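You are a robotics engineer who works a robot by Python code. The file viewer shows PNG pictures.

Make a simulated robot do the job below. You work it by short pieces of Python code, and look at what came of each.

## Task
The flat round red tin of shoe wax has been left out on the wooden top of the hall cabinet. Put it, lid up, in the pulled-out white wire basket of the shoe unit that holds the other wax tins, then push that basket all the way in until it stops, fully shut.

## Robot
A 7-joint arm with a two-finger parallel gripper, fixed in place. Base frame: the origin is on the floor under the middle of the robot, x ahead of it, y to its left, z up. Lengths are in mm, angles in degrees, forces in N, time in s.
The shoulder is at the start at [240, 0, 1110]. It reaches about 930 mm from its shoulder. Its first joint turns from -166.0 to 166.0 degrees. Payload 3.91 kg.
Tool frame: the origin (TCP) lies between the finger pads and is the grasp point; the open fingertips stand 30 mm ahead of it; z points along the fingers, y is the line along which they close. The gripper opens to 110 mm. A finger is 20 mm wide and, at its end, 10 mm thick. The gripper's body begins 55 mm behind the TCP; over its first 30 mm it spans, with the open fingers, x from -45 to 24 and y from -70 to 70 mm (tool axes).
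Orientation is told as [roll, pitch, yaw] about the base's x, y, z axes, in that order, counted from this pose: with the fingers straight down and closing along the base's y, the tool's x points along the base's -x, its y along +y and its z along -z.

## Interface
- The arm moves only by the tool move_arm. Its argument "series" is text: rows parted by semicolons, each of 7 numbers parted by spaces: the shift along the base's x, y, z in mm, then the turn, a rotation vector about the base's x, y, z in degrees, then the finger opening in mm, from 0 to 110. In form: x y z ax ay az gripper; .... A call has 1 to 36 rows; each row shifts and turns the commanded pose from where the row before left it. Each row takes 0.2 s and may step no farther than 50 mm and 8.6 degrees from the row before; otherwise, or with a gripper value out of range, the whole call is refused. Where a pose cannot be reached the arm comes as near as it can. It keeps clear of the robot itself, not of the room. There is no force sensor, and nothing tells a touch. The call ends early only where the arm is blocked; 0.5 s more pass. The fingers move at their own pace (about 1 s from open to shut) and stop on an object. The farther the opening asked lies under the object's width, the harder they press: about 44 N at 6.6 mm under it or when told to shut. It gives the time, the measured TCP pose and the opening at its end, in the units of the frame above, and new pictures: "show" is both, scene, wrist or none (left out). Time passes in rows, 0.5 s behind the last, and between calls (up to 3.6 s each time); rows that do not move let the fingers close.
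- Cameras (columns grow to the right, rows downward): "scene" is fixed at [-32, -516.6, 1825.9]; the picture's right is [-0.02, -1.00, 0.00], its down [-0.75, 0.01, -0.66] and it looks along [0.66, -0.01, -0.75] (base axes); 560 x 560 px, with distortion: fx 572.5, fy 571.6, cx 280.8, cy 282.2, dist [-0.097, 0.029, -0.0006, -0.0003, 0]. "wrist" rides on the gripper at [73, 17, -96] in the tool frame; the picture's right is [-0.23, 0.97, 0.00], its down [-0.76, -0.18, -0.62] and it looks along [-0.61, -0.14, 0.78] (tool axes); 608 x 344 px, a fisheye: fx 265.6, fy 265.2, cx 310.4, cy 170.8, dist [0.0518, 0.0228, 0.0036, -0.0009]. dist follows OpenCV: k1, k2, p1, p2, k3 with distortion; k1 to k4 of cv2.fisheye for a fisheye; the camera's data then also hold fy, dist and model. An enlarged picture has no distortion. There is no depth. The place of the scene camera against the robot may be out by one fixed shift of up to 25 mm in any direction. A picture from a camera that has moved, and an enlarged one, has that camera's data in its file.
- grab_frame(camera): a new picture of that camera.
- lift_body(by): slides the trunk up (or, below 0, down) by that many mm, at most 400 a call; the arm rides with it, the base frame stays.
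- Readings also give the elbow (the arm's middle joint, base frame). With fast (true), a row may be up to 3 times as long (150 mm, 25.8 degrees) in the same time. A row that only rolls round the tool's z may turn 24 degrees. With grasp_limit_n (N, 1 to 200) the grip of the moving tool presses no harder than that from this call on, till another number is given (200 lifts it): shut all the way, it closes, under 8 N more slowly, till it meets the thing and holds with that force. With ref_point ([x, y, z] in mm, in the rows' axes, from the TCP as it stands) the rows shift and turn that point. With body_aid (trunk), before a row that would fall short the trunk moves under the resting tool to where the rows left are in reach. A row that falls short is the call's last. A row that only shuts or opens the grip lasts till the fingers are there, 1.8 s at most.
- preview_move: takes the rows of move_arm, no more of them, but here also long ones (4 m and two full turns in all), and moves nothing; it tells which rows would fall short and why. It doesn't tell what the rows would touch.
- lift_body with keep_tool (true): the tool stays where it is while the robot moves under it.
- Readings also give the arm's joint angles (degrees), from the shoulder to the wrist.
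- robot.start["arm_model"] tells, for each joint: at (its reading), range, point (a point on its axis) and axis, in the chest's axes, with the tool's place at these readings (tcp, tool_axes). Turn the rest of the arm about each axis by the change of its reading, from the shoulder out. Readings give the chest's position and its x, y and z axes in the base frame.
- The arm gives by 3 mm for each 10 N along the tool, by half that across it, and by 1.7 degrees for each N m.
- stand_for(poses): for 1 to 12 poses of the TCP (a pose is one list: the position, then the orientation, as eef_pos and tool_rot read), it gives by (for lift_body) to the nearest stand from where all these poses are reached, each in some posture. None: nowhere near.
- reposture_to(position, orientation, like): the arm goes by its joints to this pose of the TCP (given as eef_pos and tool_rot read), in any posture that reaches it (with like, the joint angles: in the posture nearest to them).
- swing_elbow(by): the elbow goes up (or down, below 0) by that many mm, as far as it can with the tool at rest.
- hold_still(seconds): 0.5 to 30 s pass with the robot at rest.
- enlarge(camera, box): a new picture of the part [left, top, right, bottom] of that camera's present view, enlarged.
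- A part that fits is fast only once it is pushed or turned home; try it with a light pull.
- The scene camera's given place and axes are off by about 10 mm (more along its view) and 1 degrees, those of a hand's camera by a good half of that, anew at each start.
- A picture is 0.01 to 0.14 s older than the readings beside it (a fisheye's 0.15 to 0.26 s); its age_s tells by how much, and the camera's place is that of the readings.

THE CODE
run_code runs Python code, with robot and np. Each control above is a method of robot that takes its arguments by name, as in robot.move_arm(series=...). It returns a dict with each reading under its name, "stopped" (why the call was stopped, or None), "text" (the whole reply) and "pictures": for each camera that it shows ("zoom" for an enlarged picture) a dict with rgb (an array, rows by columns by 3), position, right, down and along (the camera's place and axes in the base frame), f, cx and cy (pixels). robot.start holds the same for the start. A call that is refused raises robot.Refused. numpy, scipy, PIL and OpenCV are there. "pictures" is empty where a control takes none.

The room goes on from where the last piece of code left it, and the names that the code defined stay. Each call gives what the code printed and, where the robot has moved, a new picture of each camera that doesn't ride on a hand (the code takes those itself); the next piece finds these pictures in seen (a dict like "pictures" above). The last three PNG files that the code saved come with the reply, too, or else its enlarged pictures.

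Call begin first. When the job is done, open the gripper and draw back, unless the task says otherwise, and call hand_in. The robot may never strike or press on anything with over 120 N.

Request:
begin()

```text
The code runs in /workdir/runs/start0.
clock: 0.0
eef_pos: [41.6, -406.9, 1255.8]
tool_rot: [0.0, 0.1, 0.0]
grip_width: 109.9
joint angles: [64.9, 117.9, 63.3, 87.0, 60.5, 114.9, 14.7]
elbow: [339.4, -293.2, 1292.5]
trunk travel left (down, up): [-625.0, 57.0]
chest position: [141.1, -0.4, 1110.0]
chest axes: [[1.0, 0.0, 0.0], [0.0, 1.0, 0.0], [0.0, 0.0, 1.0]]
at 0 s; pictures: scene
```

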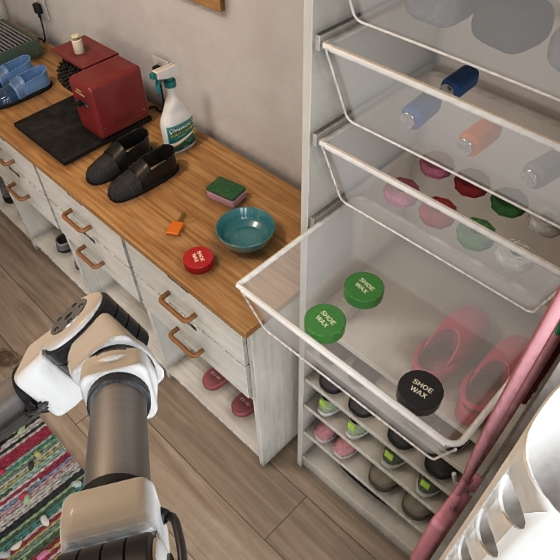

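```python
import pprint
s=robot.start
for k,v in s.items():
    if k!='pictures': print(k, v)
for c,p in s['pictures'].items():
    print(c,{k:v for k,v in p.items() if k!='rgb'})
from PIL import Image
w=robot.grab_frame(camera='wrist')
p=w['pictures']['wrist']
print({k:v for k,v in p.items() if k!='rgb'})
Image.fromarray(p['rgb']).resize((1216,688),Image.LANCZOS).save('w.png')
z=robot.enlarge(camera='scene',box=[140,160,340,360])
Image.fromarray(z['pictures']['zoom']['rgb']).save('z1.png')
print({k:v for k,v in z['pictures']['zoom'].items() if k!='rgb'})
z=robot.enlarge(camera='scene',box=[220,160,560,500])
Image.fromarray(z['pictures']['zoom']['rgb']).save('z2.png')
```

```text
stopped None
text clock: 0.0
eef_pos: [41.6, -406.9, 1255.8]
tool_rot: [0.0, 0.1, 0.0]
grip_width: 109.9
joint angles: [64.9, 117.9, 63.3, 87.0, 60.5, 114.9, 14.7]
elbow: [339.4, -293.2, 1292.5]
trunk travel left (down, up): [-625.0, 57.0]
chest position: [141.1, -0.4, 1110.0]
chest axes: [[1.0, 0.0, 0.0], [0.0, 1.0, 0.0], [0.0, 0.0, 1.0]]
clock 0.0
eef_pos [41.6, -406.9, 1255.8]
tool_rot [0.0, 0.1, 0.0]
grip_width 109.9
joint angles [64.9, 117.9, 63.3, 87.0, 60.5, 114.9, 14.7]
elbow [339.4, -293.2, 1292.5]
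trunk travel left (down, up) [-625.0, 57.0]
chest position [141.1, -0.4, 1110.0]
chest axes [[1.0, 0.0, 0.0], [0.0, 1.0, 0.0], [0.0, 0.0, 1.0]]
arm_model {'at': [64.95, 117.93, 63.3, 86.97, 60.49, 114.9, 14.68], 'range': [[-164.0, 164.0], [-66.0, 124.0], [-147.0, 147.0], [2.0, 147.0], [-164.0, 164.0], [-115.0, 115.0], [-172.0, 172.0]], 'point': [[100.0, 0.0, 100.0], [100.0, 0.0, 0.0], [140.4, -86.4, 50.6], [203.0, -294.8, 182.6], [116.8, -349.1, 246.9], [-98.0, -405.3, 350.0], [-98.0, -405.3, 280.0]], 'axis': [[0.0, 0.0, -1.0], [-0.9059, -0.4235, 0.0], [0.3741, -0.8004, 0.4684], [-0.2298, -0.5694, -0.7893], [-0.8775, -0.2297, 0.4211], [0.2533, -0.9674, 0.0001], [0.0, -0.0001, -1.0]], 'slides': [False, False, False, False, False, False, False], 'tcp': [-98.0, -405.3, 145.0], 'tool_axes': [[-1.0, 0.0002, 0.0], [0.0002, 1.0, -0.0001], [0.0, -0.0001, -1.0]]}
scene {'position': array([ -32. , -516.6, 1825.9]), 'right': array([-0.0197, -0.9998,  0.    ]), 'down': array([-0.7471,  0.0147, -0.6645]), 'along': array([ 0.6644, -0.0131, -0.7473]), 'f': 572.5, 'cx': 280.8, 'cy': 282.2, 'fy': 571.6, 'dist': array([-0.097 ,  0.029 , -0.0006, -0.0003,  0.    ]), 'model': 'radial', 'age_s': 0.089}
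wrist {'position': array([ -30.4, -389.9, 1351. ]), 'right': array([ 2.292e-01,  9.734e-01, -3.000e-04]), 'down': array([ 0.7618, -0.1792,  0.6225]), 'along': array([ 0.6059, -0.1429, -0.7826]), 'f': 265.6, 'cx': 310.4, 'cy': 170.8, 'fy': 265.2, 'dist': array([ 0.0518,  0.0228,  0.0036, -0.0009]), 'model': 'fisheye', 'age_s': 0.214}
{'position': array([ -30.4, -389.9, 1351. ]), 'right': array([ 2.292e-01,  9.734e-01, -3.000e-04]), 'down': array([ 0.7618, -0.1792,  0.6225]), 'along': array([ 0.6059, -0.1429, -0.7826]), 'f': 265.6, 'cx': 310.4, 'cy': 170.8, 'fy': 265.2, 'dist': array([ 0.0518,  0.0228,  0.0036, -0.0009]), 'model': 'fisheye', 'age_s': 0.214}
{'position': array([ -32. , -516.6, 1825.9]), 'right': array([-0.0197, -0.9998,  0.    ]), 'down': array([-0.7471,  0.0147, -0.6645]), 'along': array([ 0.6644, -0.0131, -0.7473]), 'f': 1586.2, 'cx': 394.4, 'cy': 342.3, 'age_s': 0.089}
at 0 s; pictures: w.png, z1.png, z2.png
```

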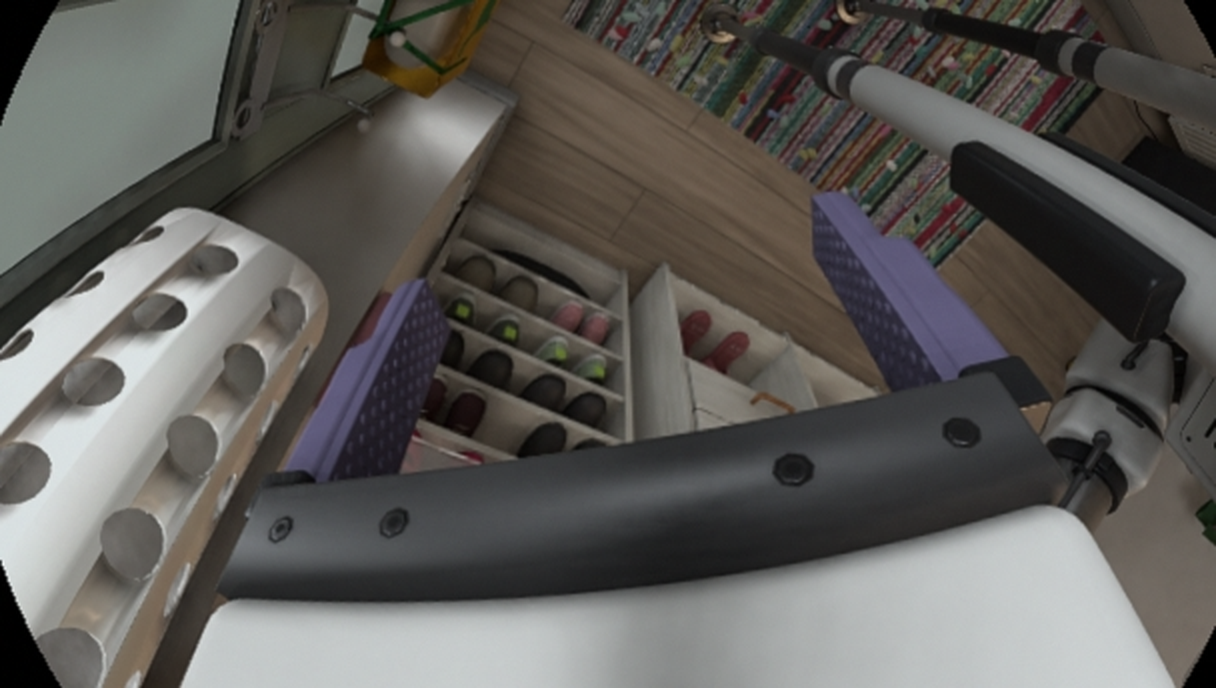

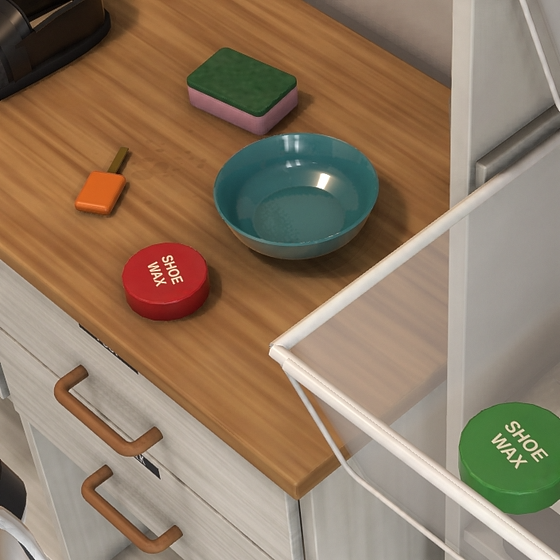

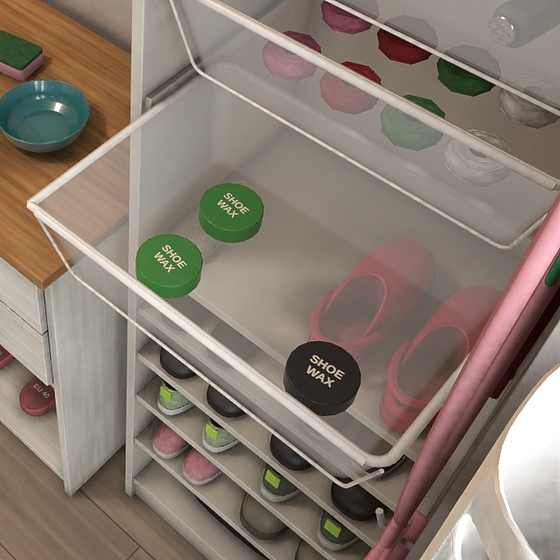

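```python
import cv2
from scipy.spatial.transform import Rotation as Rot
np.set_printoptions(precision=1,suppress=True,linewidth=150)
def ray(p,u,v):
    K=np.array([[p['f'],0,p['cx']],[0,p.get('fy',p['f']),p['cy']],[0,0,1.]])
    pt=np.array([[[u,v]]],float)
    m=p.get('model')
    if m=='fisheye':
        xd=(u-p['cx'])/p['f']; yd=(v-p['cy'])/p['fy']; td=np.hypot(xd,yd); th=td; k=p['dist']
        for _ in range(30):
            th=td/(1+k[0]*th**2+k[1]*th**4+k[2]*th**6+k[3]*th**8)
        s=np.sin(th)/max(td,1e-9)
        d=xd*s*p['right']+yd*s*p['down']+np.cos(th)*p['along']
    else:
        if m=='radial': x,y=cv2.undistortPoints(pt,K,np.array(p['dist']))[0,0]
        else: x,y=(u-p['cx'])/p['f'],(v-p['cy'])/p['f']
        d=x*p['right']+y*p['down']+p['along']
    return np.array(p['position'],float),d/np.linalg.norm(d)
def proj(p,X):
    d=np.array(X,float)-p['position']; x,y,z=d@p['right'],d@p['down'],d@p['along']
    m=p.get('model')
    if m=='fisheye':
        r=np.hypot(x,y); th=np.arctan2(r,z); k=p['dist']
        td=th*(1+k[0]*th**2+k[1]*th**4+k[2]*th**6+k[3]*th**8)
        return np.array([p['cx']+p['f']*td*x/r,p['cy']+p['fy']*td*y/r])
    x/=z;y/=z
    if m=='radial':
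        k1,k2,p1,p2,k3=p['dist']; r2=x*x+y*y; f=1+k1*r2+k2*r2*r2+k3*r2**3
        x,y=x*f+2*p1*x*y+p2*(r2+2*x*x),y*f+p1*(r2+2*y*y)+2*p2*x*y
    return np.array([p['cx']+p['f']*x,p['cy']+p.get('fy',p['f'])*y])
def onz(p,u,v,z):
    o,d=ray(p,u,v); return o+d*(z-o[2])/d[2]
def tri(*rays):
    A=np.zeros((3,3));b=np.zeros(3)
    for o,d in rays:
        M=np.eye(3)-np.outer(d,d);A+=M;b+=M@o
    X=np.linalg.solve(A,b)
    return X,[round(float(np.linalg.norm(np.cross(X-o,d))),1) for o,d in rays]
S0=robot.start['pictures']['scene']; W0=p
print('cab floor',onz(S0,264,465,0),onz(W0,332.5,132.5,0))
print('unit floor',onz(S0,300,465,0),onz(W0,313,135,0))
for z in (700,750,800,850,900):
    print(z,'tin',onz(S0,198,257,z+25),'cab corner',onz(S0,246,337,z),'cab front',onz(S0,0,140,z))
for z in (950,1000,1050,1100,1150,1200):
    print(z,'basket FL',onz(S0,238,285,z),'FR',onz(S0,452,445,z),'BL',onz(S0,340,203,z))
Image.fromarray(S0['rgb']).resize((1120,1120),Image.LANCZOS).save('s.png')
z=robot.enlarge(camera='scene',box=[380,280,560,560])
Image.fromarray(z['pictures']['zoom']['rgb']).save('z1.png')
z=robot.enlarge(camera='scene',box=[280,0,560,280])
Image.fromarray(z['pictures']['zoom']['rgb']).save('z2.png')
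```

```text
cab floor [ 771.8 -476.2    0. ] [ 765.2 -444.3    0. ]
unit floor [ 769.4 -596.8    0. ] [ 756.1 -559.7    0. ]
700 tin [1041.8 -315.5  725. ] cab corner [ 792.4 -448.4  700. ] cab front [1655.1  433.4  700. ]
750 tin [ 993.  -324.6  775. ] cab corner [ 755.8 -451.4  750. ] cab front [1580.2  391.2  750. ]
800 tin [ 944.2 -333.8  825. ] cab corner [ 719.1 -454.4  800. ] cab front [1505.3  349.   800. ]
850 tin [ 895.5 -342.9  875. ] cab corner [ 682.5 -457.4  850. ] cab front [1430.3  306.9  850. ]
900 tin [ 846.7 -352.   925. ] cab corner [ 645.9 -460.5  900. ] cab front [1355.4  264.7  900. ]
950 basket FL [ 740.8 -444.5  950. ] FR [ 379.8 -808.3  950. ] BL [ 992.6 -675.5  950. ]
1000 basket FL [ 696.7 -448.6 1000. ] FR [ 356.3 -791.6 1000. ] BL [ 934.1 -666.4 1000. ]
1050 basket FL [ 652.6 -452.8 1050. ] FR [ 332.8 -775.  1050. ] BL [ 875.6 -657.4 1050. ]
1100 basket FL [ 608.5 -456.9 1100. ] FR [ 309.3 -758.3 1100. ] BL [ 817.1 -648.3 1100. ]
1150 basket FL [ 564.3 -461.  1150. ] FR [ 285.8 -741.7 1150. ] BL [ 758.6 -639.2 1150. ]
1200 basket FL [ 520.2 -465.1 1200. ] FR [ 262.3 -725.  1200. ] BL [ 700.1 -630.1 1200. ]
at 0 s; pictures: s.png, z1.png, z2.png
```

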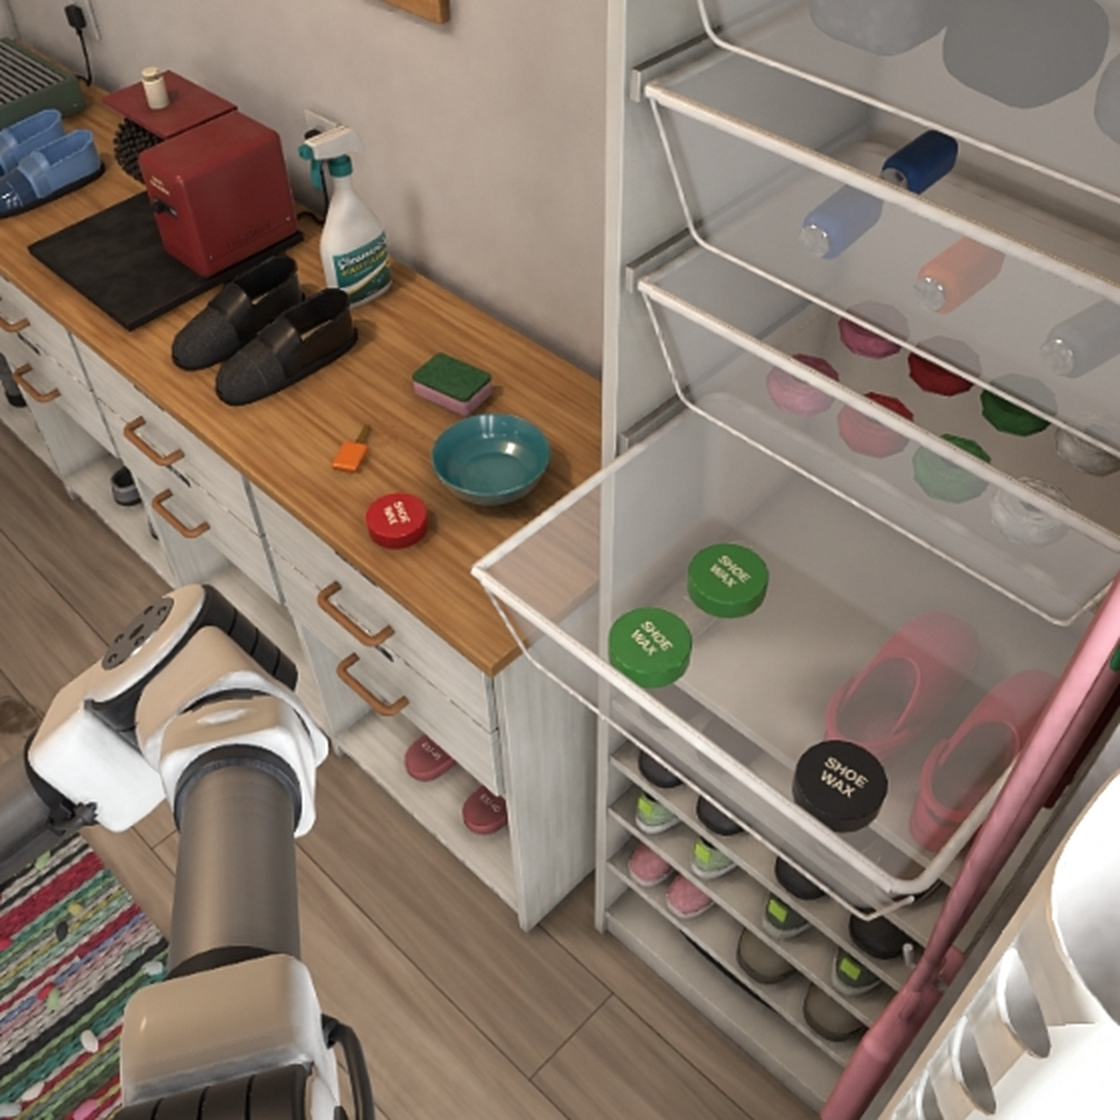

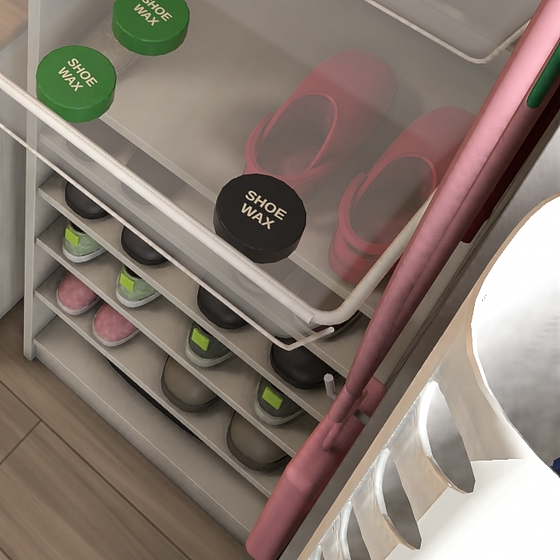

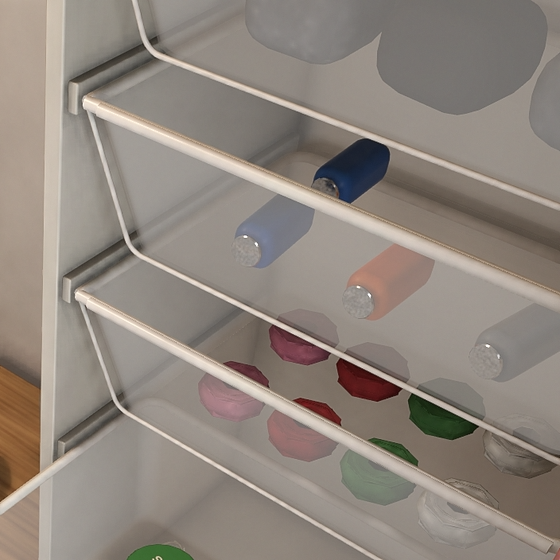

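```python
from scipy.optimize import least_squares
AM=robot.start['arm_model']
AT=np.array(AM['at']);PT=np.array(AM['point']);AX=np.array(AM['axis']);AX/=np.linalg.norm(AX,axis=1)[:,None]
RNG=np.array(AM['range']);TCP0=np.array(AM['tcp']);TA0=np.array(AM['tool_axes']).T
R0=np.diag([-1.,1,-1])
def rpy2R(r): return Rot.from_euler('xyz',r,degrees=True).as_matrix()@R0
def R2rpy(R): return Rot.from_matrix(R@R0.T).as_euler('xyz',degrees=True)
def fk(q,chest=(141.1,-0.4,1110.)):
    R=np.eye(3);t=np.zeros(3);pts=[]
    for i in range(7):
        pts.append(R@PT[i]+t+chest)
        Ri=Rot.from_rotvec(AX[i]*np.radians(q[i]-AT[i])).as_matrix()
        t=R@(PT[i]-Ri@PT[i])+t;R=R@Ri
    return R@TCP0+t+chest,R@TA0,np.array(pts)
print(fk(np.zeros(7)))
def state(r):
    global CUR
    CUR=r
    print('t',r['clock'],'pos',r['eef_pos'],'rot',r['tool_rot'],'grip',r['grip_width'],'q',r['joint angles'],'elbow',r['elbow'],'chest',r['chest position'][2],'stopped',r['stopped'])
def rows_to(p0,Ra,p1,Rb,g,step=30,ang=6):
    d=np.array(p1,float)-p0; rv=np.degrees(Rot.from_matrix(Rb@Ra.T).as_rotvec())
    n=int(max(1,np.ceil(np.linalg.norm(d)/step),np.ceil(np.linalg.norm(rv)/ang)))
    return [list(d/n)+list(rv/n)+[g]]*n
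def ser(rows): return '; '.join(' '.join('%.3f'%x for x in r) for r in rows)
CUR=robot.start
def cur(): return np.array(CUR['eef_pos'],float),rpy2R(CUR['tool_rot'])
def toolR(az,tilt,roll=0):
    # fingers lean out by tilt from straight down toward azimuth az; roll 0: camera on the near/lower side
    return Rot.from_euler('z',az,degrees=True).as_matrix()@Rot.from_euler('y',-tilt,degrees=True).as_matrix()@Rot.from_euler('z',roll,degrees=True).as_matrix()@R0
p0,Ra=cur()
for tgt,Rb in [((330,-400,1290),toolR(-45,20,45)),((330,-400,1290),toolR(-45,20,0))]:
    r=robot.preview_move(series=ser(rows_to(p0,Ra,tgt,Rb,110)))
    print(r['text'])
for tilt in (20,30,35,40,45):
    print(tilt,robot.stand_for(poses=[[985,-320,790]+list(R2rpy(toolR(-23,tilt,180)))])['text'])
```

```text
(array([241.1,  -0.4, 185. ]), array([[-1.,  0.,  0.],
       [ 0.,  1., -0.],
       [-0., -0., -1.]]), array([[ 241.1,   -0.4, 1210. ],
       [ 241.1,   -0.4, 1110. ],
       [ 241.1,   -0.4, 1002. ],
       [ 276.4,   -0.5,  750. ],
       [ 241.1,   -0.5,  634.8],
       [ 241.1,   -0.4,  390. ],
       [ 241.1,   -0.4,  320. ]]))
every row is in reach
every row is in reach
20 by: None
30 by: None
35 by: None
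40 by: -100.0
45 by: -100.0
at 0 s; pictures: scene
```

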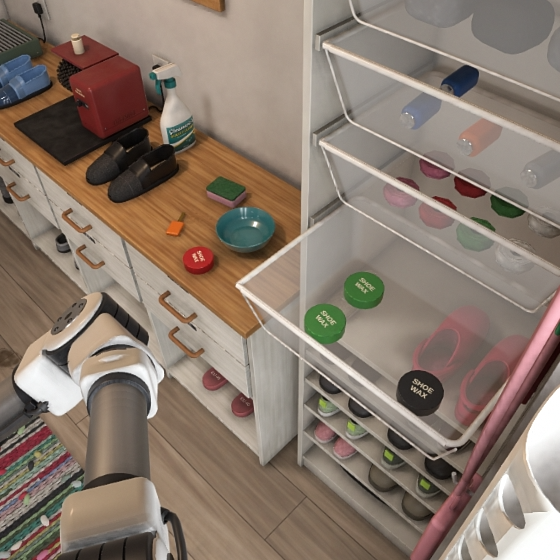

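```python
PICS={}
def wpic(name,save=True):
    p=robot.grab_frame(camera='wrist')['pictures']['wrist']; PICS[name]=p
    if save: Image.fromarray(p['rgb']).resize((1216,688),Image.LANCZOS).save(name+'.png')
    return p
def go(p1,Rb=None,g=None,step=30,ang=6,**kw):
    global G
    p0,Ra=cur()
    if Rb is None: Rb=Ra
    if g is not None: G=g
    rows=rows_to(p0,Ra,p1,Rb,G,step,ang)
    r=robot.move_arm(series=ser(rows),**kw); state(r); return r
G=110
go((330,-380,1300),toolR(-45,25,20))
robot.hold_still(seconds=0.5)
wpic('w1');
```

```text
t 1.4 pos [165.5, -392.6, 1271.8] rot [-5.4, -9.2, -10.5] grip 109.9 q [42.8, 123.4, 58.6, 97.8, 60.2, 115.3, 37.1] elbow [435.2, -221.4, 1325.3] chest 1109.4 stopped None
at 2 s; pictures: scene, w1.png
```

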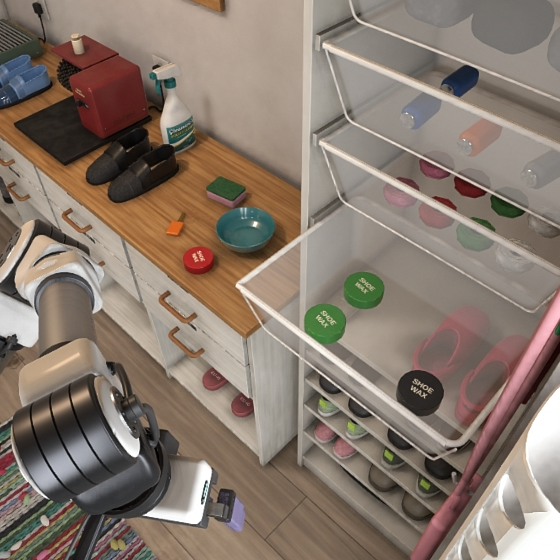

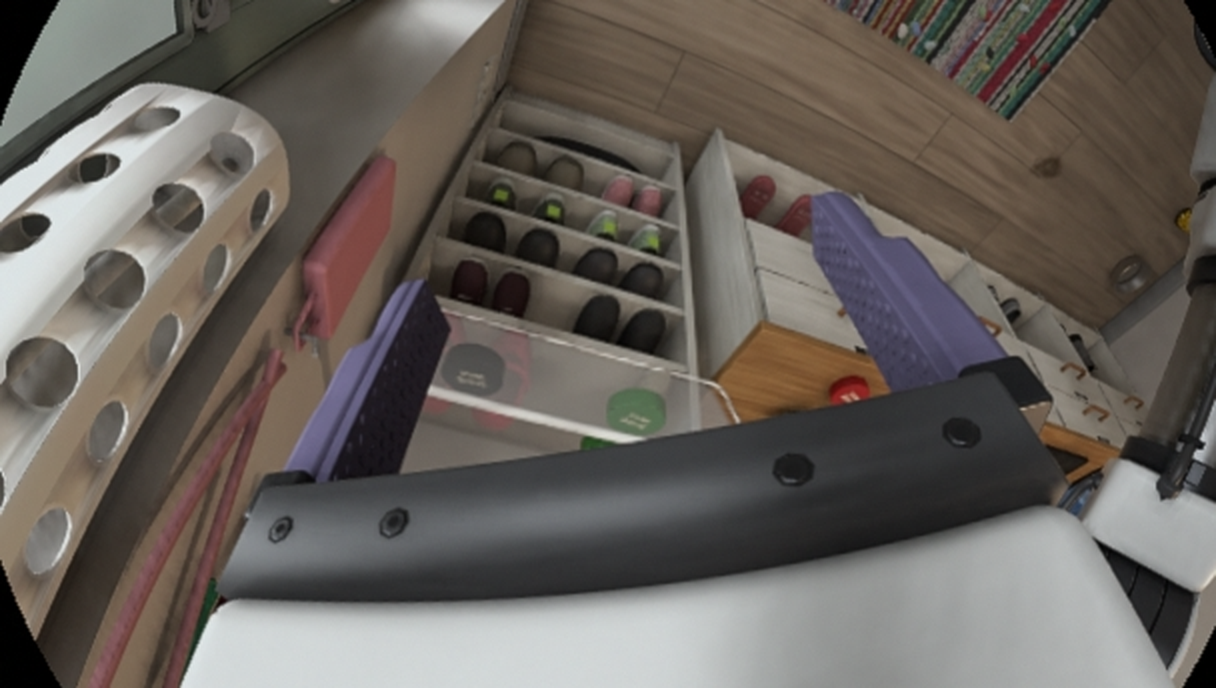

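```python
print(CUR['text'])
W1=PICS['w1']
def T(*a): 
    return tri(*[ray(p,u,v) for p,u,v in a])
print('tin',T((S0,198.5,256),(W1,850/2,393/2)))
print('cab corner',T((S0,247,335),(W1,764/2,322/2)))
print('green1',T((S0,325,319),(W1,636/2,415/2)))
print('black',T((S0,420,388),(W1,472/2,374/2)))
print('cabfloor',T((S0,264,465),(W1,719/2,130/2)))
print('unitfloor',T((S0,300,465),(W1,680/2,143/2)), onz(W1,340,71.5,0), onz(W1,506/2,88/2,0))
q=np.array(CUR['joint angles']);print(fk(q,CUR['chest position']))
```

```text
clock: 1.4
eef_pos: [165.5, -392.6, 1271.8]
tool_rot: [-5.4, -9.2, -10.5]
grip_width: 109.9
joint angles: [42.8, 123.4, 58.6, 97.8, 60.2, 115.3, 37.1]
elbow: [435.2, -221.4, 1325.3]
out of reach, approached as far as the arm can: row 5 (row 5: joint 2, 6 at its end (1 is at the shoulder); short by 20.0 mm and 3.0 degrees)
joints allow a turn about the tool's z of: [130.0, -210.0]
trunk travel left (down, up): [-625.0, 57.0]
chest position: [139.9, 0.4, 1109.4]
chest axes: [[1.0, 0.0001, 0.0003], [-0.0001, 1.0, 0.0003], [-0.0003, -0.0003, 1.0]]
tin (array([1070.9, -306.2,  702.3]), [6.3, 6.3])
cab corner (array([ 838.7, -441.4,  652.5]), [7.7, 7.7])
green1 (array([ 663.4, -616.4,  934.1]), [1.7, 1.7])
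black (array([ 492.2, -775.6,  944.9]), [1.4, 1.4])
cabfloor (array([ 929.3, -466.8, -350.4]), [3.4, 3.4])
unitfloor (array([ 926.1, -610.1, -347.1]), [4.5, 4.5]) [ 758.3 -556.1    0. ] [ 417.5 -919.     0. ]
(array([ 166.8, -392. , 1271. ]), array([[-1. ,  0.2,  0.1],
       [ 0.2,  1. , -0.1],
       [-0.2, -0.1, -1. ]]), array([[ 239.9,    0.4, 1209.4],
       [ 239.9,    0.4, 1109.4],
       [ 306. ,  -60.8, 1168.9],
       [ 432.6, -219.1, 1322.9],
       [ 350.4, -281.3, 1385.3],
       [ 138.4, -367.1, 1472.5],
       [ 148.1, -375.6, 1403.7]]))
at 2 s; pictures: none, as the robot has not moved
```

```python
state(robot.lift_body(by=50))
p0,Ra=cur()
def pv(p1,Rb,g=None):
    p0,Ra=cur()
    r=robot.preview_move(series=ser(rows_to(p0,Ra,p1,Rb,G if g is None else g)));print(r['text']);return r
def ik(p,R,q0,chest,w=0.02):
    def f(q):
        pp,RR,_=fk(q,chest)
        return np.r_[pp-p,np.degrees(Rot.from_matrix(RR@R.T).as_rotvec())*5,w*(q-q0)]
    r=least_squares(f,np.clip(q0,RNG[:,0]+.1,RNG[:,1]-.1),bounds=(RNG[:,0],RNG[:,1]))
    return r.x,np.linalg.norm(r.fun[:6])
for tgt,Rb in [((380,-400,1290),toolR(-45,40,10)),((420,-400,1290),toolR(-45,45,0)),((520,-330,1280),toolR(-45,40,0))]:
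    pv(tgt,Rb);q,e=ik(np.array(tgt),Rb,np.array(CUR['joint angles']),CUR['chest position']);print(q,e,fk(q,CUR['chest position'])[2][[3,5]])
```

```text
t 3.2 pos [166.5, -392.4, 1321.3] rot [-5.3, -9.1, -10.4] grip 109.9 q [42.7, 123.8, 58.8, 97.5, 59.9, 115.2, 37.3] elbow [433.8, -219.2, 1372.9] chest 1160.5 stopped None
every row is in reach
[ 10.6 114.4  53.3 119.7  91.1 107.8  83.2] 0.007809526185533871 [[ 547.9  -86.5 1328.3]
 [ 286.8 -306.8 1447. ]]
every row is in reach
[  4.  113.7  54.  121.7  96.2 102.6  97.6] 0.009690297209368875 [[ 557.8  -50.9 1324.4]
 [ 317.5 -297.5 1435. ]]
every row is in reach
[-10.1 102.1  47.9 122.2  94.8 104.1 114.2] 0.011974676107528606 [[ 585.7   35.1 1259.1]
 [ 426.8 -236.8 1437. ]]
at 3 s; pictures: scene
```

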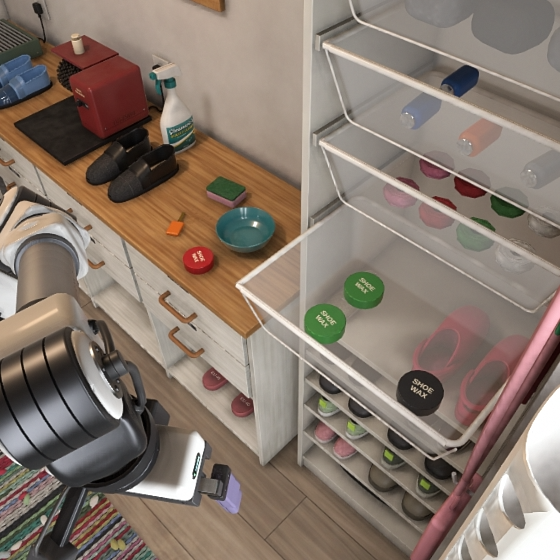

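```python
go((300,-480,1290),toolR(-50,42,0))
robot.hold_still(seconds=0.5);wpic('w2')
go((420,-400,1290),toolR(-45,45,0))
robot.hold_still(seconds=0.5);wpic('w3')
go((520,-310,1280),toolR(-40,45,0))
robot.hold_still(seconds=0.5);wpic('w4');
```

```text
t 5.3 pos [300.6, -480.9, 1291.3] rot [-0.1, -42.3, -49.8] grip 109.9 q [28.0, 119.0, 63.2, 110.1, 96.1, 104.8, 91.2] elbow [497.1, -174.9, 1348.4] chest 1160.2 stopped None
t 7.4 pos [418.8, -398.1, 1287.7] rot [-0.2, -45.0, -45.0] grip 109.9 q [5.8, 111.1, 53.0, 122.2, 97.8, 105.6, 97.7] elbow [566.9, -59.5, 1310.7] chest 1160.4 stopped None
t 9.3 pos [519.9, -311.0, 1281.3] rot [0.1, -45.0, -40.3] grip 109.9 q [-17.0, 106.5, 48.5, 127.1, 95.0, 99.3, 108.5] elbow [570.3, 73.5, 1286.0] chest 1159.1 stopped None
at 10 s; pictures: scene, w2.png, w3.png, w4.png
```

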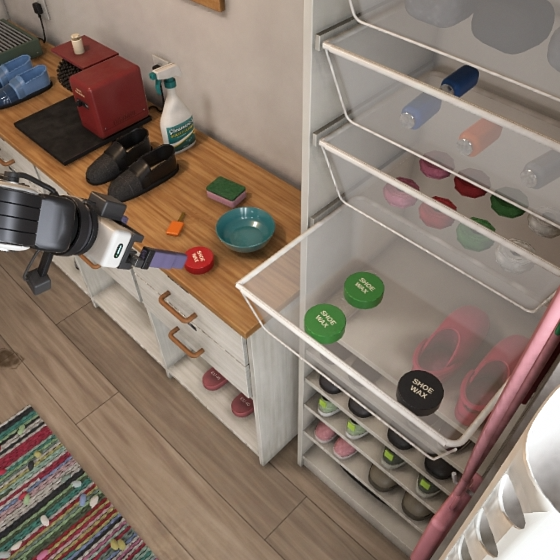

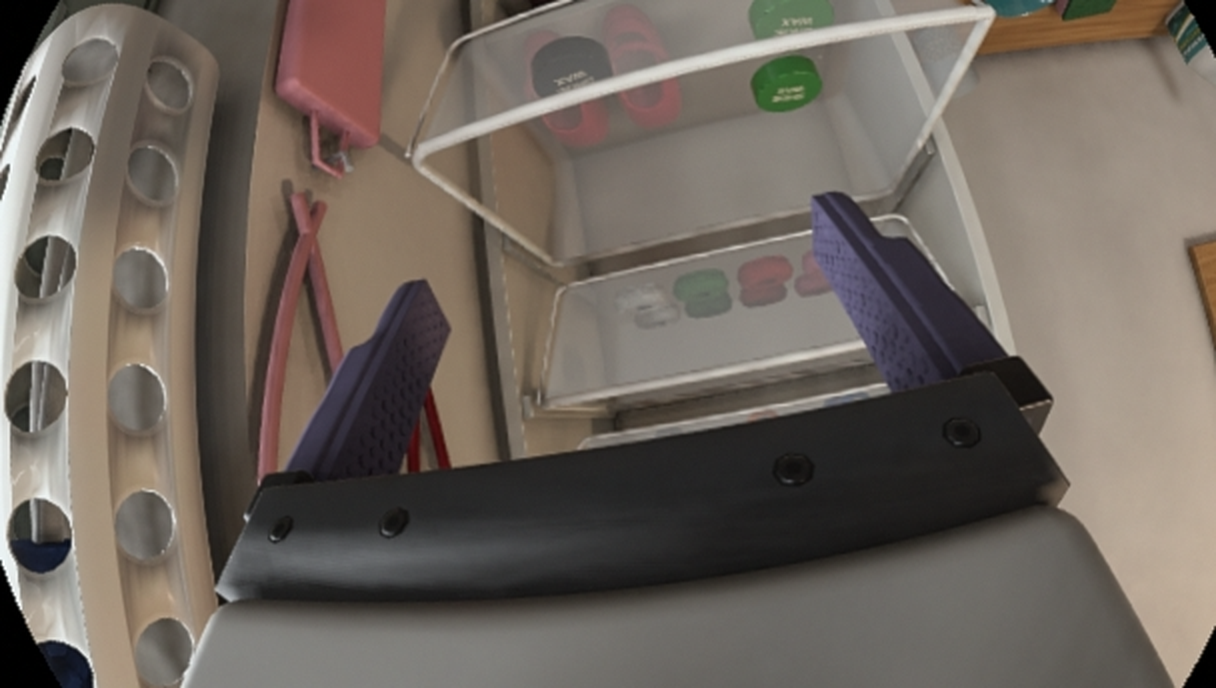

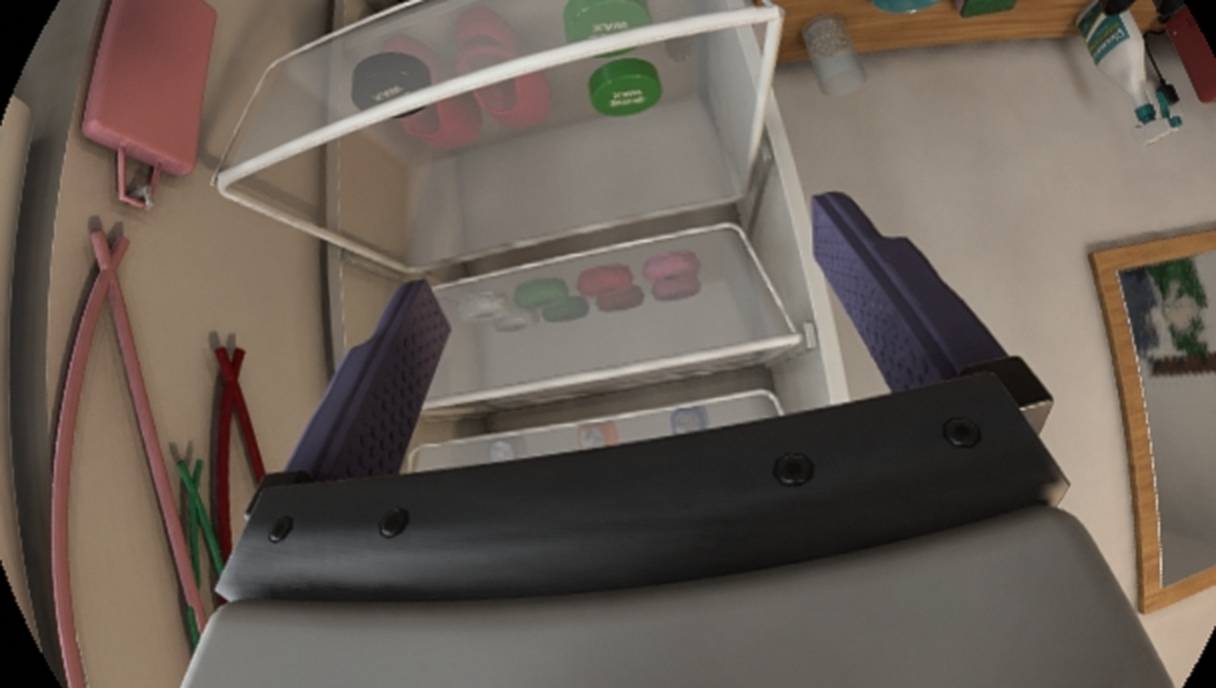

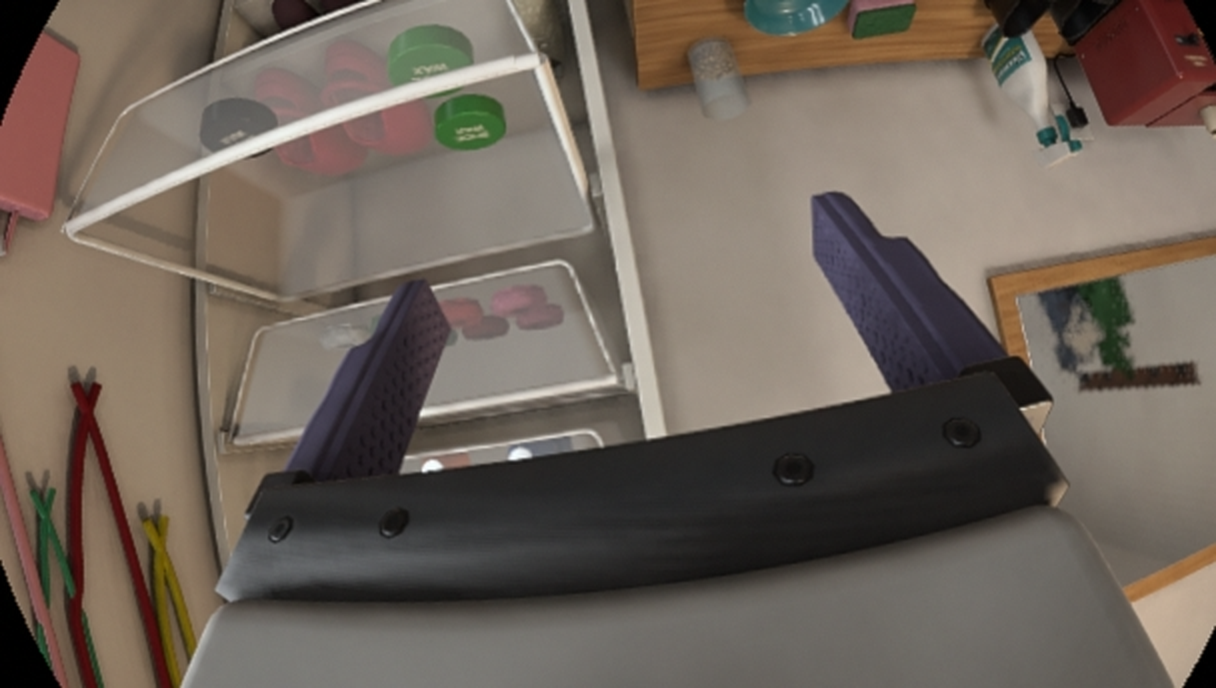

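```python
W2,W3,W4=PICS['w2'],PICS['w3'],PICS['w4']
def T2(*a): return tri(*[ray(p,(u+.5)/2-.5,(v+.5)/2-.5) for p,u,v in a])
pts={}
pts['FL']=T2((W2,989,13),(W3,775,12),(W4,542,60))
pts['FR']=T2((W2,417,157),(W3,222,184),(W4,72,229))
pts['g2']=T2((W2,788,92),(W3,627,97),(W4,472,130))
pts['g1']=T2((W1,636,415),(W2,796,20),(W3,610,27),(W4,432,67))
pts['blk']=T2((W1,472,376),(W2,574,79),(W3,387,94),(W4,234,136))
pts['upFL']=T2((W3,797,341),(W4,618,381))
pts['upFR']=T2((W2,541,406),(W4,229,444))
pts['upbotFL']=T2((W2,899,216),(W3,738,227),(W4,568,262))
pts['upbotFR']=T2((W2,560,289),(W4,258,330))
pts['botFR']=T2((W2,455,45),(W3,274,65),(W4,126,110))
pts['railL']=T2((W2,930,150),(W3,768,155),(W4,596,185))
pts['uprailL']=T2((W3,810,335),(W4,629,376))
pts['BR']=T2((W2,556,264),(W3,412,274),(W4,283,301))
U=np.array([np.cos(np.radians(-44)),np.sin(np.radians(-44)),0]);V=np.array([-U[1],U[0],0])
for k,(X,e) in pts.items(): print(k,X,e,'uv',round(X@U,1),round(X@V,1))
d=pts['FL'][0]-pts['FR'][0];print(np.degrees(np.arctan2(d[1],d[0])),np.linalg.norm(d))
d=pts['upFL'][0]-pts['upFR'][0];print(np.degrees(np.arctan2(d[1],d[0])),np.linalg.norm(d))
for k in pts: print(k,proj(S0,pts[k][0]))
```

```text
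FL [ 605.8 -437.  1083.2] [0.1, 0.2, 0.2] uv 739.4 106.5
FR [ 303.8 -738.8 1087.2] [1.3, 1.3, 1.6] uv 731.7 -320.4
g2 [ 680.5 -671.4  982.4] [0.9, 2.1, 1.2] uv 955.9 -10.3
g1 [ 599.4 -585.6  982.2] [1.2, 1.1, 2.2, 0.9] uv 837.9 -4.9
blk [ 443.6 -726.1  993.3] [1.3, 0.9, 0.2, 1.9] uv 823.5 -214.1
upFL [ 748.5 -580.4 1271.4] [0.1, 0.1] uv 941.7 102.5
upFR [ 436.1 -867.9 1274.9] [0.8, 0.8] uv 916.6 -321.4
upbotFL [ 748.9 -624.5 1145.2] [2.6, 3.6, 1.4] uv 972.5 71.0
upbotFR [ 478.3 -876.7 1149.7] [0.2, 0.2] uv 953.0 -298.4
botFR [ 337.6 -740.5  963.9] [1.4, 2.2, 2.1] uv 757.2 -298.1
railL [ 753.3 -570.3 1089.4] [1.9, 2.9, 4.1] uv 938.0 113.0
uprailL [ 749.8 -566.2 1269. ] [0.1, 0.1] uv 932.7 113.5
BR [ 519.  -959.2 1092.1] [3.4, 4.0, 1.3] uv 1039.7 -329.4
44.97379663725698 427.01340519966243
42.615915978127035 424.6082745708614
FL [226.9 292.8]
FR [436.8 453.3]
g2 [353.6 295.6]
g1 [311.6 330. ]
blk [401.5 399.5]
upFL [310.3 150.9]
upFR [544.5 290.8]
upbotFL [332.2 208.7]
upbotFR [512.9 323.7]
botFR [417.4 467. ]
railL [301.2 230. ]
uprailL [301.6 151.7]
BR [543.7 324.3]
at 10 s; pictures: none, as the robot has not moved
```

```python
print(CUR['text'])
U=np.array([np.cos(np.radians(-45)),np.sin(np.radians(-45)),0]);V=np.array([-U[1],U[0],0]);Z=np.array([0,0,1.])
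def roll(deg):
    p0,Ra=cur();n=int(np.ceil(abs(deg)/15));ax=Ra[:,2]*deg/n
    r=robot.move_arm(series=ser([[0,0,0,*ax,G]]*n));state(r)
for tgt,Rb in [((600,-230,1230),toolR(-30,45,180)),((760,-250,1100),toolR(-25,45,180))]:
    q0=np.array(CUR['joint angles']);q0[6]-=180
    q,e=ik(np.array(tgt),Rb,q0,CUR['chest position']);print(q,e,fk(q,CUR['chest position'])[2][[3,5]])
go((620,-230,1250),toolR(-30,45,0))
roll(-180)
robot.hold_still(seconds=0.5);wpic('w5');
```

```text
clock: 9.3
eef_pos: [519.9, -311.0, 1281.3]
tool_rot: [0.1, -45.0, -40.3]
grip_width: 109.9
joint angles: [-17.0, 106.5, 48.5, 127.1, 95.0, 99.3, 108.5]
elbow: [570.3, 73.5, 1286.0]
joints allow a turn about the tool's z of: [60.0, -280.0]
trunk travel left (down, up): [-675.0, 7.0]
chest position: [141.3, 0.4, 1159.1]
chest axes: [[1.0, 0.0, 0.0], [0.0, 1.0, 0.0], [0.0, 0.0, 1.0]]
[-31.4  97.2  52.1 132.4 101.9  98.2 -67.9] 0.0022590311023944804 [[ 558.4  161.2 1225.9]
 [ 474.5 -157.5 1375. ]]
[-31.3  89.5  76.4 116.4 123.2  79.2 -60. ] 0.005385747136651732 [[ 566.7  158.3 1164. ]
 [ 628.6 -188.7 1245. ]]
t 11.1 pos [621.2, -229.1, 1250.7] rot [-0.1, -45.1, -29.7] grip 109.9 q [-33.6, 100.6, 52.9, 127.9, 100.0, 94.1, 115.5] elbow [550.5, 169.6, 1246.8] chest 1162.0 stopped None
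t 14.2 pos [620.4, -230.2, 1250.1] rot [0.3, 45.5, 150.4] grip 109.9 q [-31.2, 97.5, 51.5, 128.2, 102.4, 97.6, -64.1] elbow [557.6, 158.3, 1228.5] chest 1162.3 stopped None
at 15 s; pictures: scene, w5.png
```

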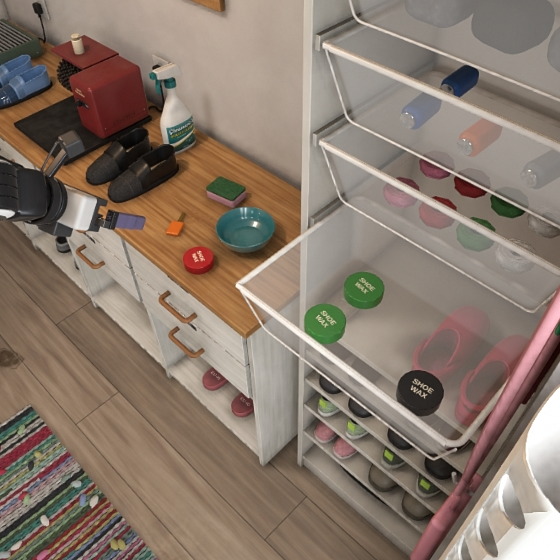

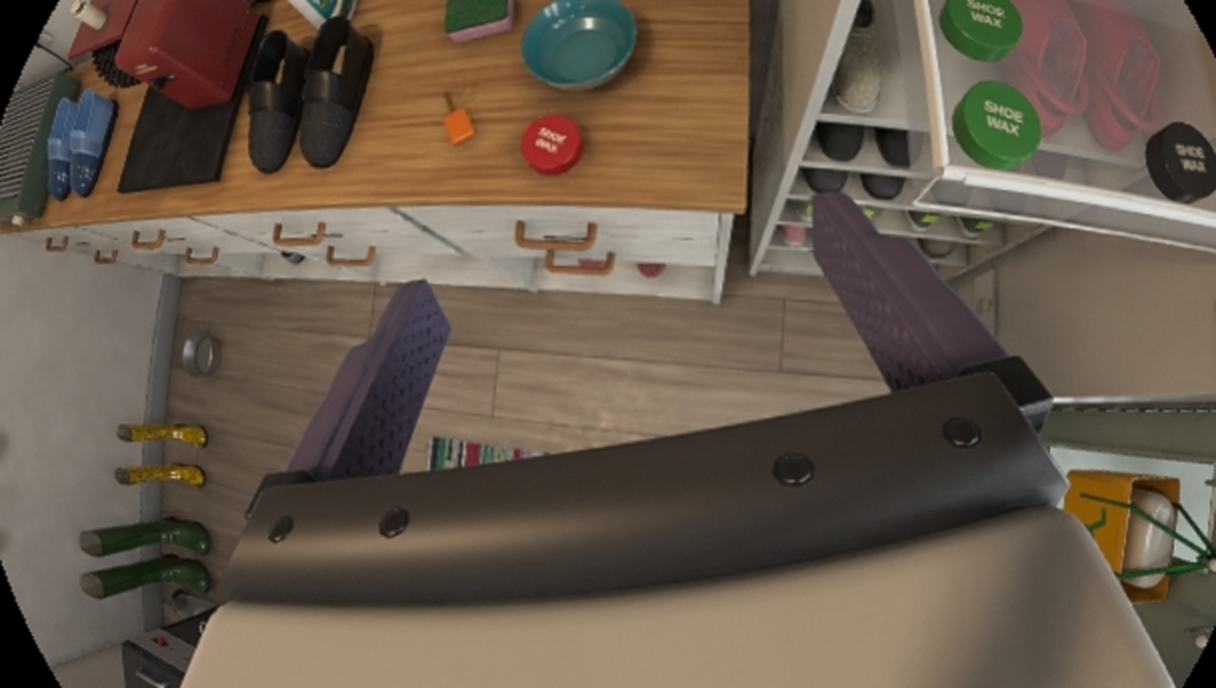

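```python
W5=PICS['w5']
print('tin',T2((W1,850,393),(W5,551,140)))
print('cab corner',T2((W1,764,322),(W5,744,208)))
print('g1',T2((W1,636,415),(W2,796,20),(W3,610,27),(W4,432,67),(W5,1004,118)))
print('FL',T2((W2,989,13),(W3,775,12),(W4,542,60),(W5,941,172)))
go((800,-200,1080),toolR(-25,45,180))
robot.hold_still(seconds=0.5);wpic('w6');
```

```text
tin (array([ 978. , -302.1,  763.5]), [4.1, 4.1])
cab corner (array([ 745.6, -423.7,  742.2]), [1.6, 1.6])
g1 (array([ 604.2, -589. ,  977.6]), [0.4, 1.7, 1.9, 3.9, 2.9])
FL (array([ 606.5, -435.8, 1081.9]), [1.5, 1.6, 2.0, 5.1])
t 16.9 pos [801.3, -198.6, 1080.0] rot [-0.1, 44.6, 154.6] grip 109.9 q [-36.4, 81.9, 74.6, 112.7, 125.0, 77.2, -48.2] elbow [549.1, 185.8, 1120.5] chest 1162.4 stopped None
at 17 s; pictures: scene, w6.png
```

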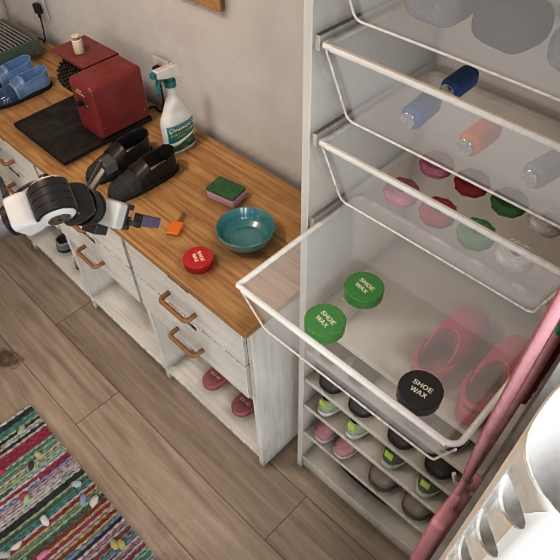

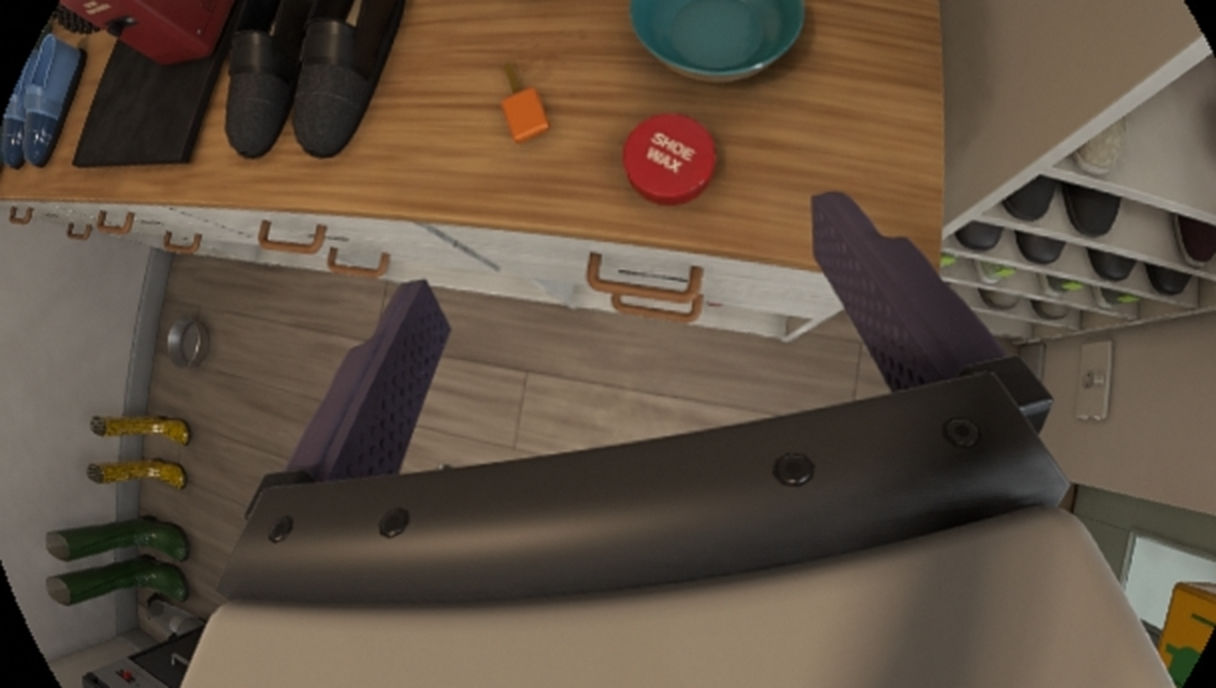

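```python
W6=PICS['w6']
print('tin',T2((W1,850,393),(W5,551,140),(W6,670,154)),T2((W5,551,140),(W6,670,154)))
z=robot.enlarge(camera='scene',box=[0,110,200,310]);ZA=z['pictures']['zoom']
Image.fromarray(ZA['rgb']).resize((1120,1120),Image.LANCZOS).save('z1.png')
S6=robot.grab_frame(camera='scene')['pictures']['scene'];C6=CUR
for tilt in (20,25,30,35,40):
    R=toolR(-22,tilt,180);P=np.array([978,-302,755])-R[:,2]*20
    print(tilt,P,robot.stand_for(poses=[list(P)+list(R2rpy(R))])['text'],ik(P,R,np.array(CUR['joint angles']),[141,0,970]))
    pv(P,R)
```

```text
tin (array([ 967.2, -302.3,  772.3]), [4.3, 6.3, 3.5]) (array([ 945.4, -293.4,  814.1]), [0.5, 0.5])
20 [ 971.7 -299.4  773.8] by: None (array([ 11.4,  85.6,  69.7,  23.3, 114.4,  74.2, -11.6]), np.float64(0.09564934882439137))
would fall short: row 13 (row 13: the arm is stretched; short by 24.0 mm and 2.0 degrees; the last pose is in reach with the trunk moved by -150.0 mm; with body_aid the robot looks for a place from which the rows are in reach)
25 [ 970.2 -298.8  773.1] by: None (array([  3.5,  83. ,  72.9,  39.5, 116.1,  71.7, -20.1]), np.float64(0.03356439837168102))
would fall short: row 13 (row 13: the arm is stretched; short by 7.0 mm and 0.0 degrees; the last pose is in reach with the trunk moved by -50.0 mm; with body_aid the robot looks for a place from which the rows are in reach)
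30 [ 968.7 -298.3  772.3] by: -200.0 (array([ -1.3,  81.4,  75.1,  49.1, 118.9,  68.1, -25.7]), np.float64(0.02165182486753559))
every row is in reach
35 [ 967.4 -297.7  771.4] by: -200.0 (array([ -5.1,  80.1,  77. ,  56.3, 122.5,  64.3, -30.6]), np.float64(0.015748422911934644))
every row is in reach
40 [ 966.1 -297.2  770.3] by: -200.0 (array([ -8.1,  78.9,  78.6,  62.1, 127. ,  60.6, -35.2]), np.float64(0.012005192601373315))
every row is in reach
at 17 s; pictures: scene, z1.png
```

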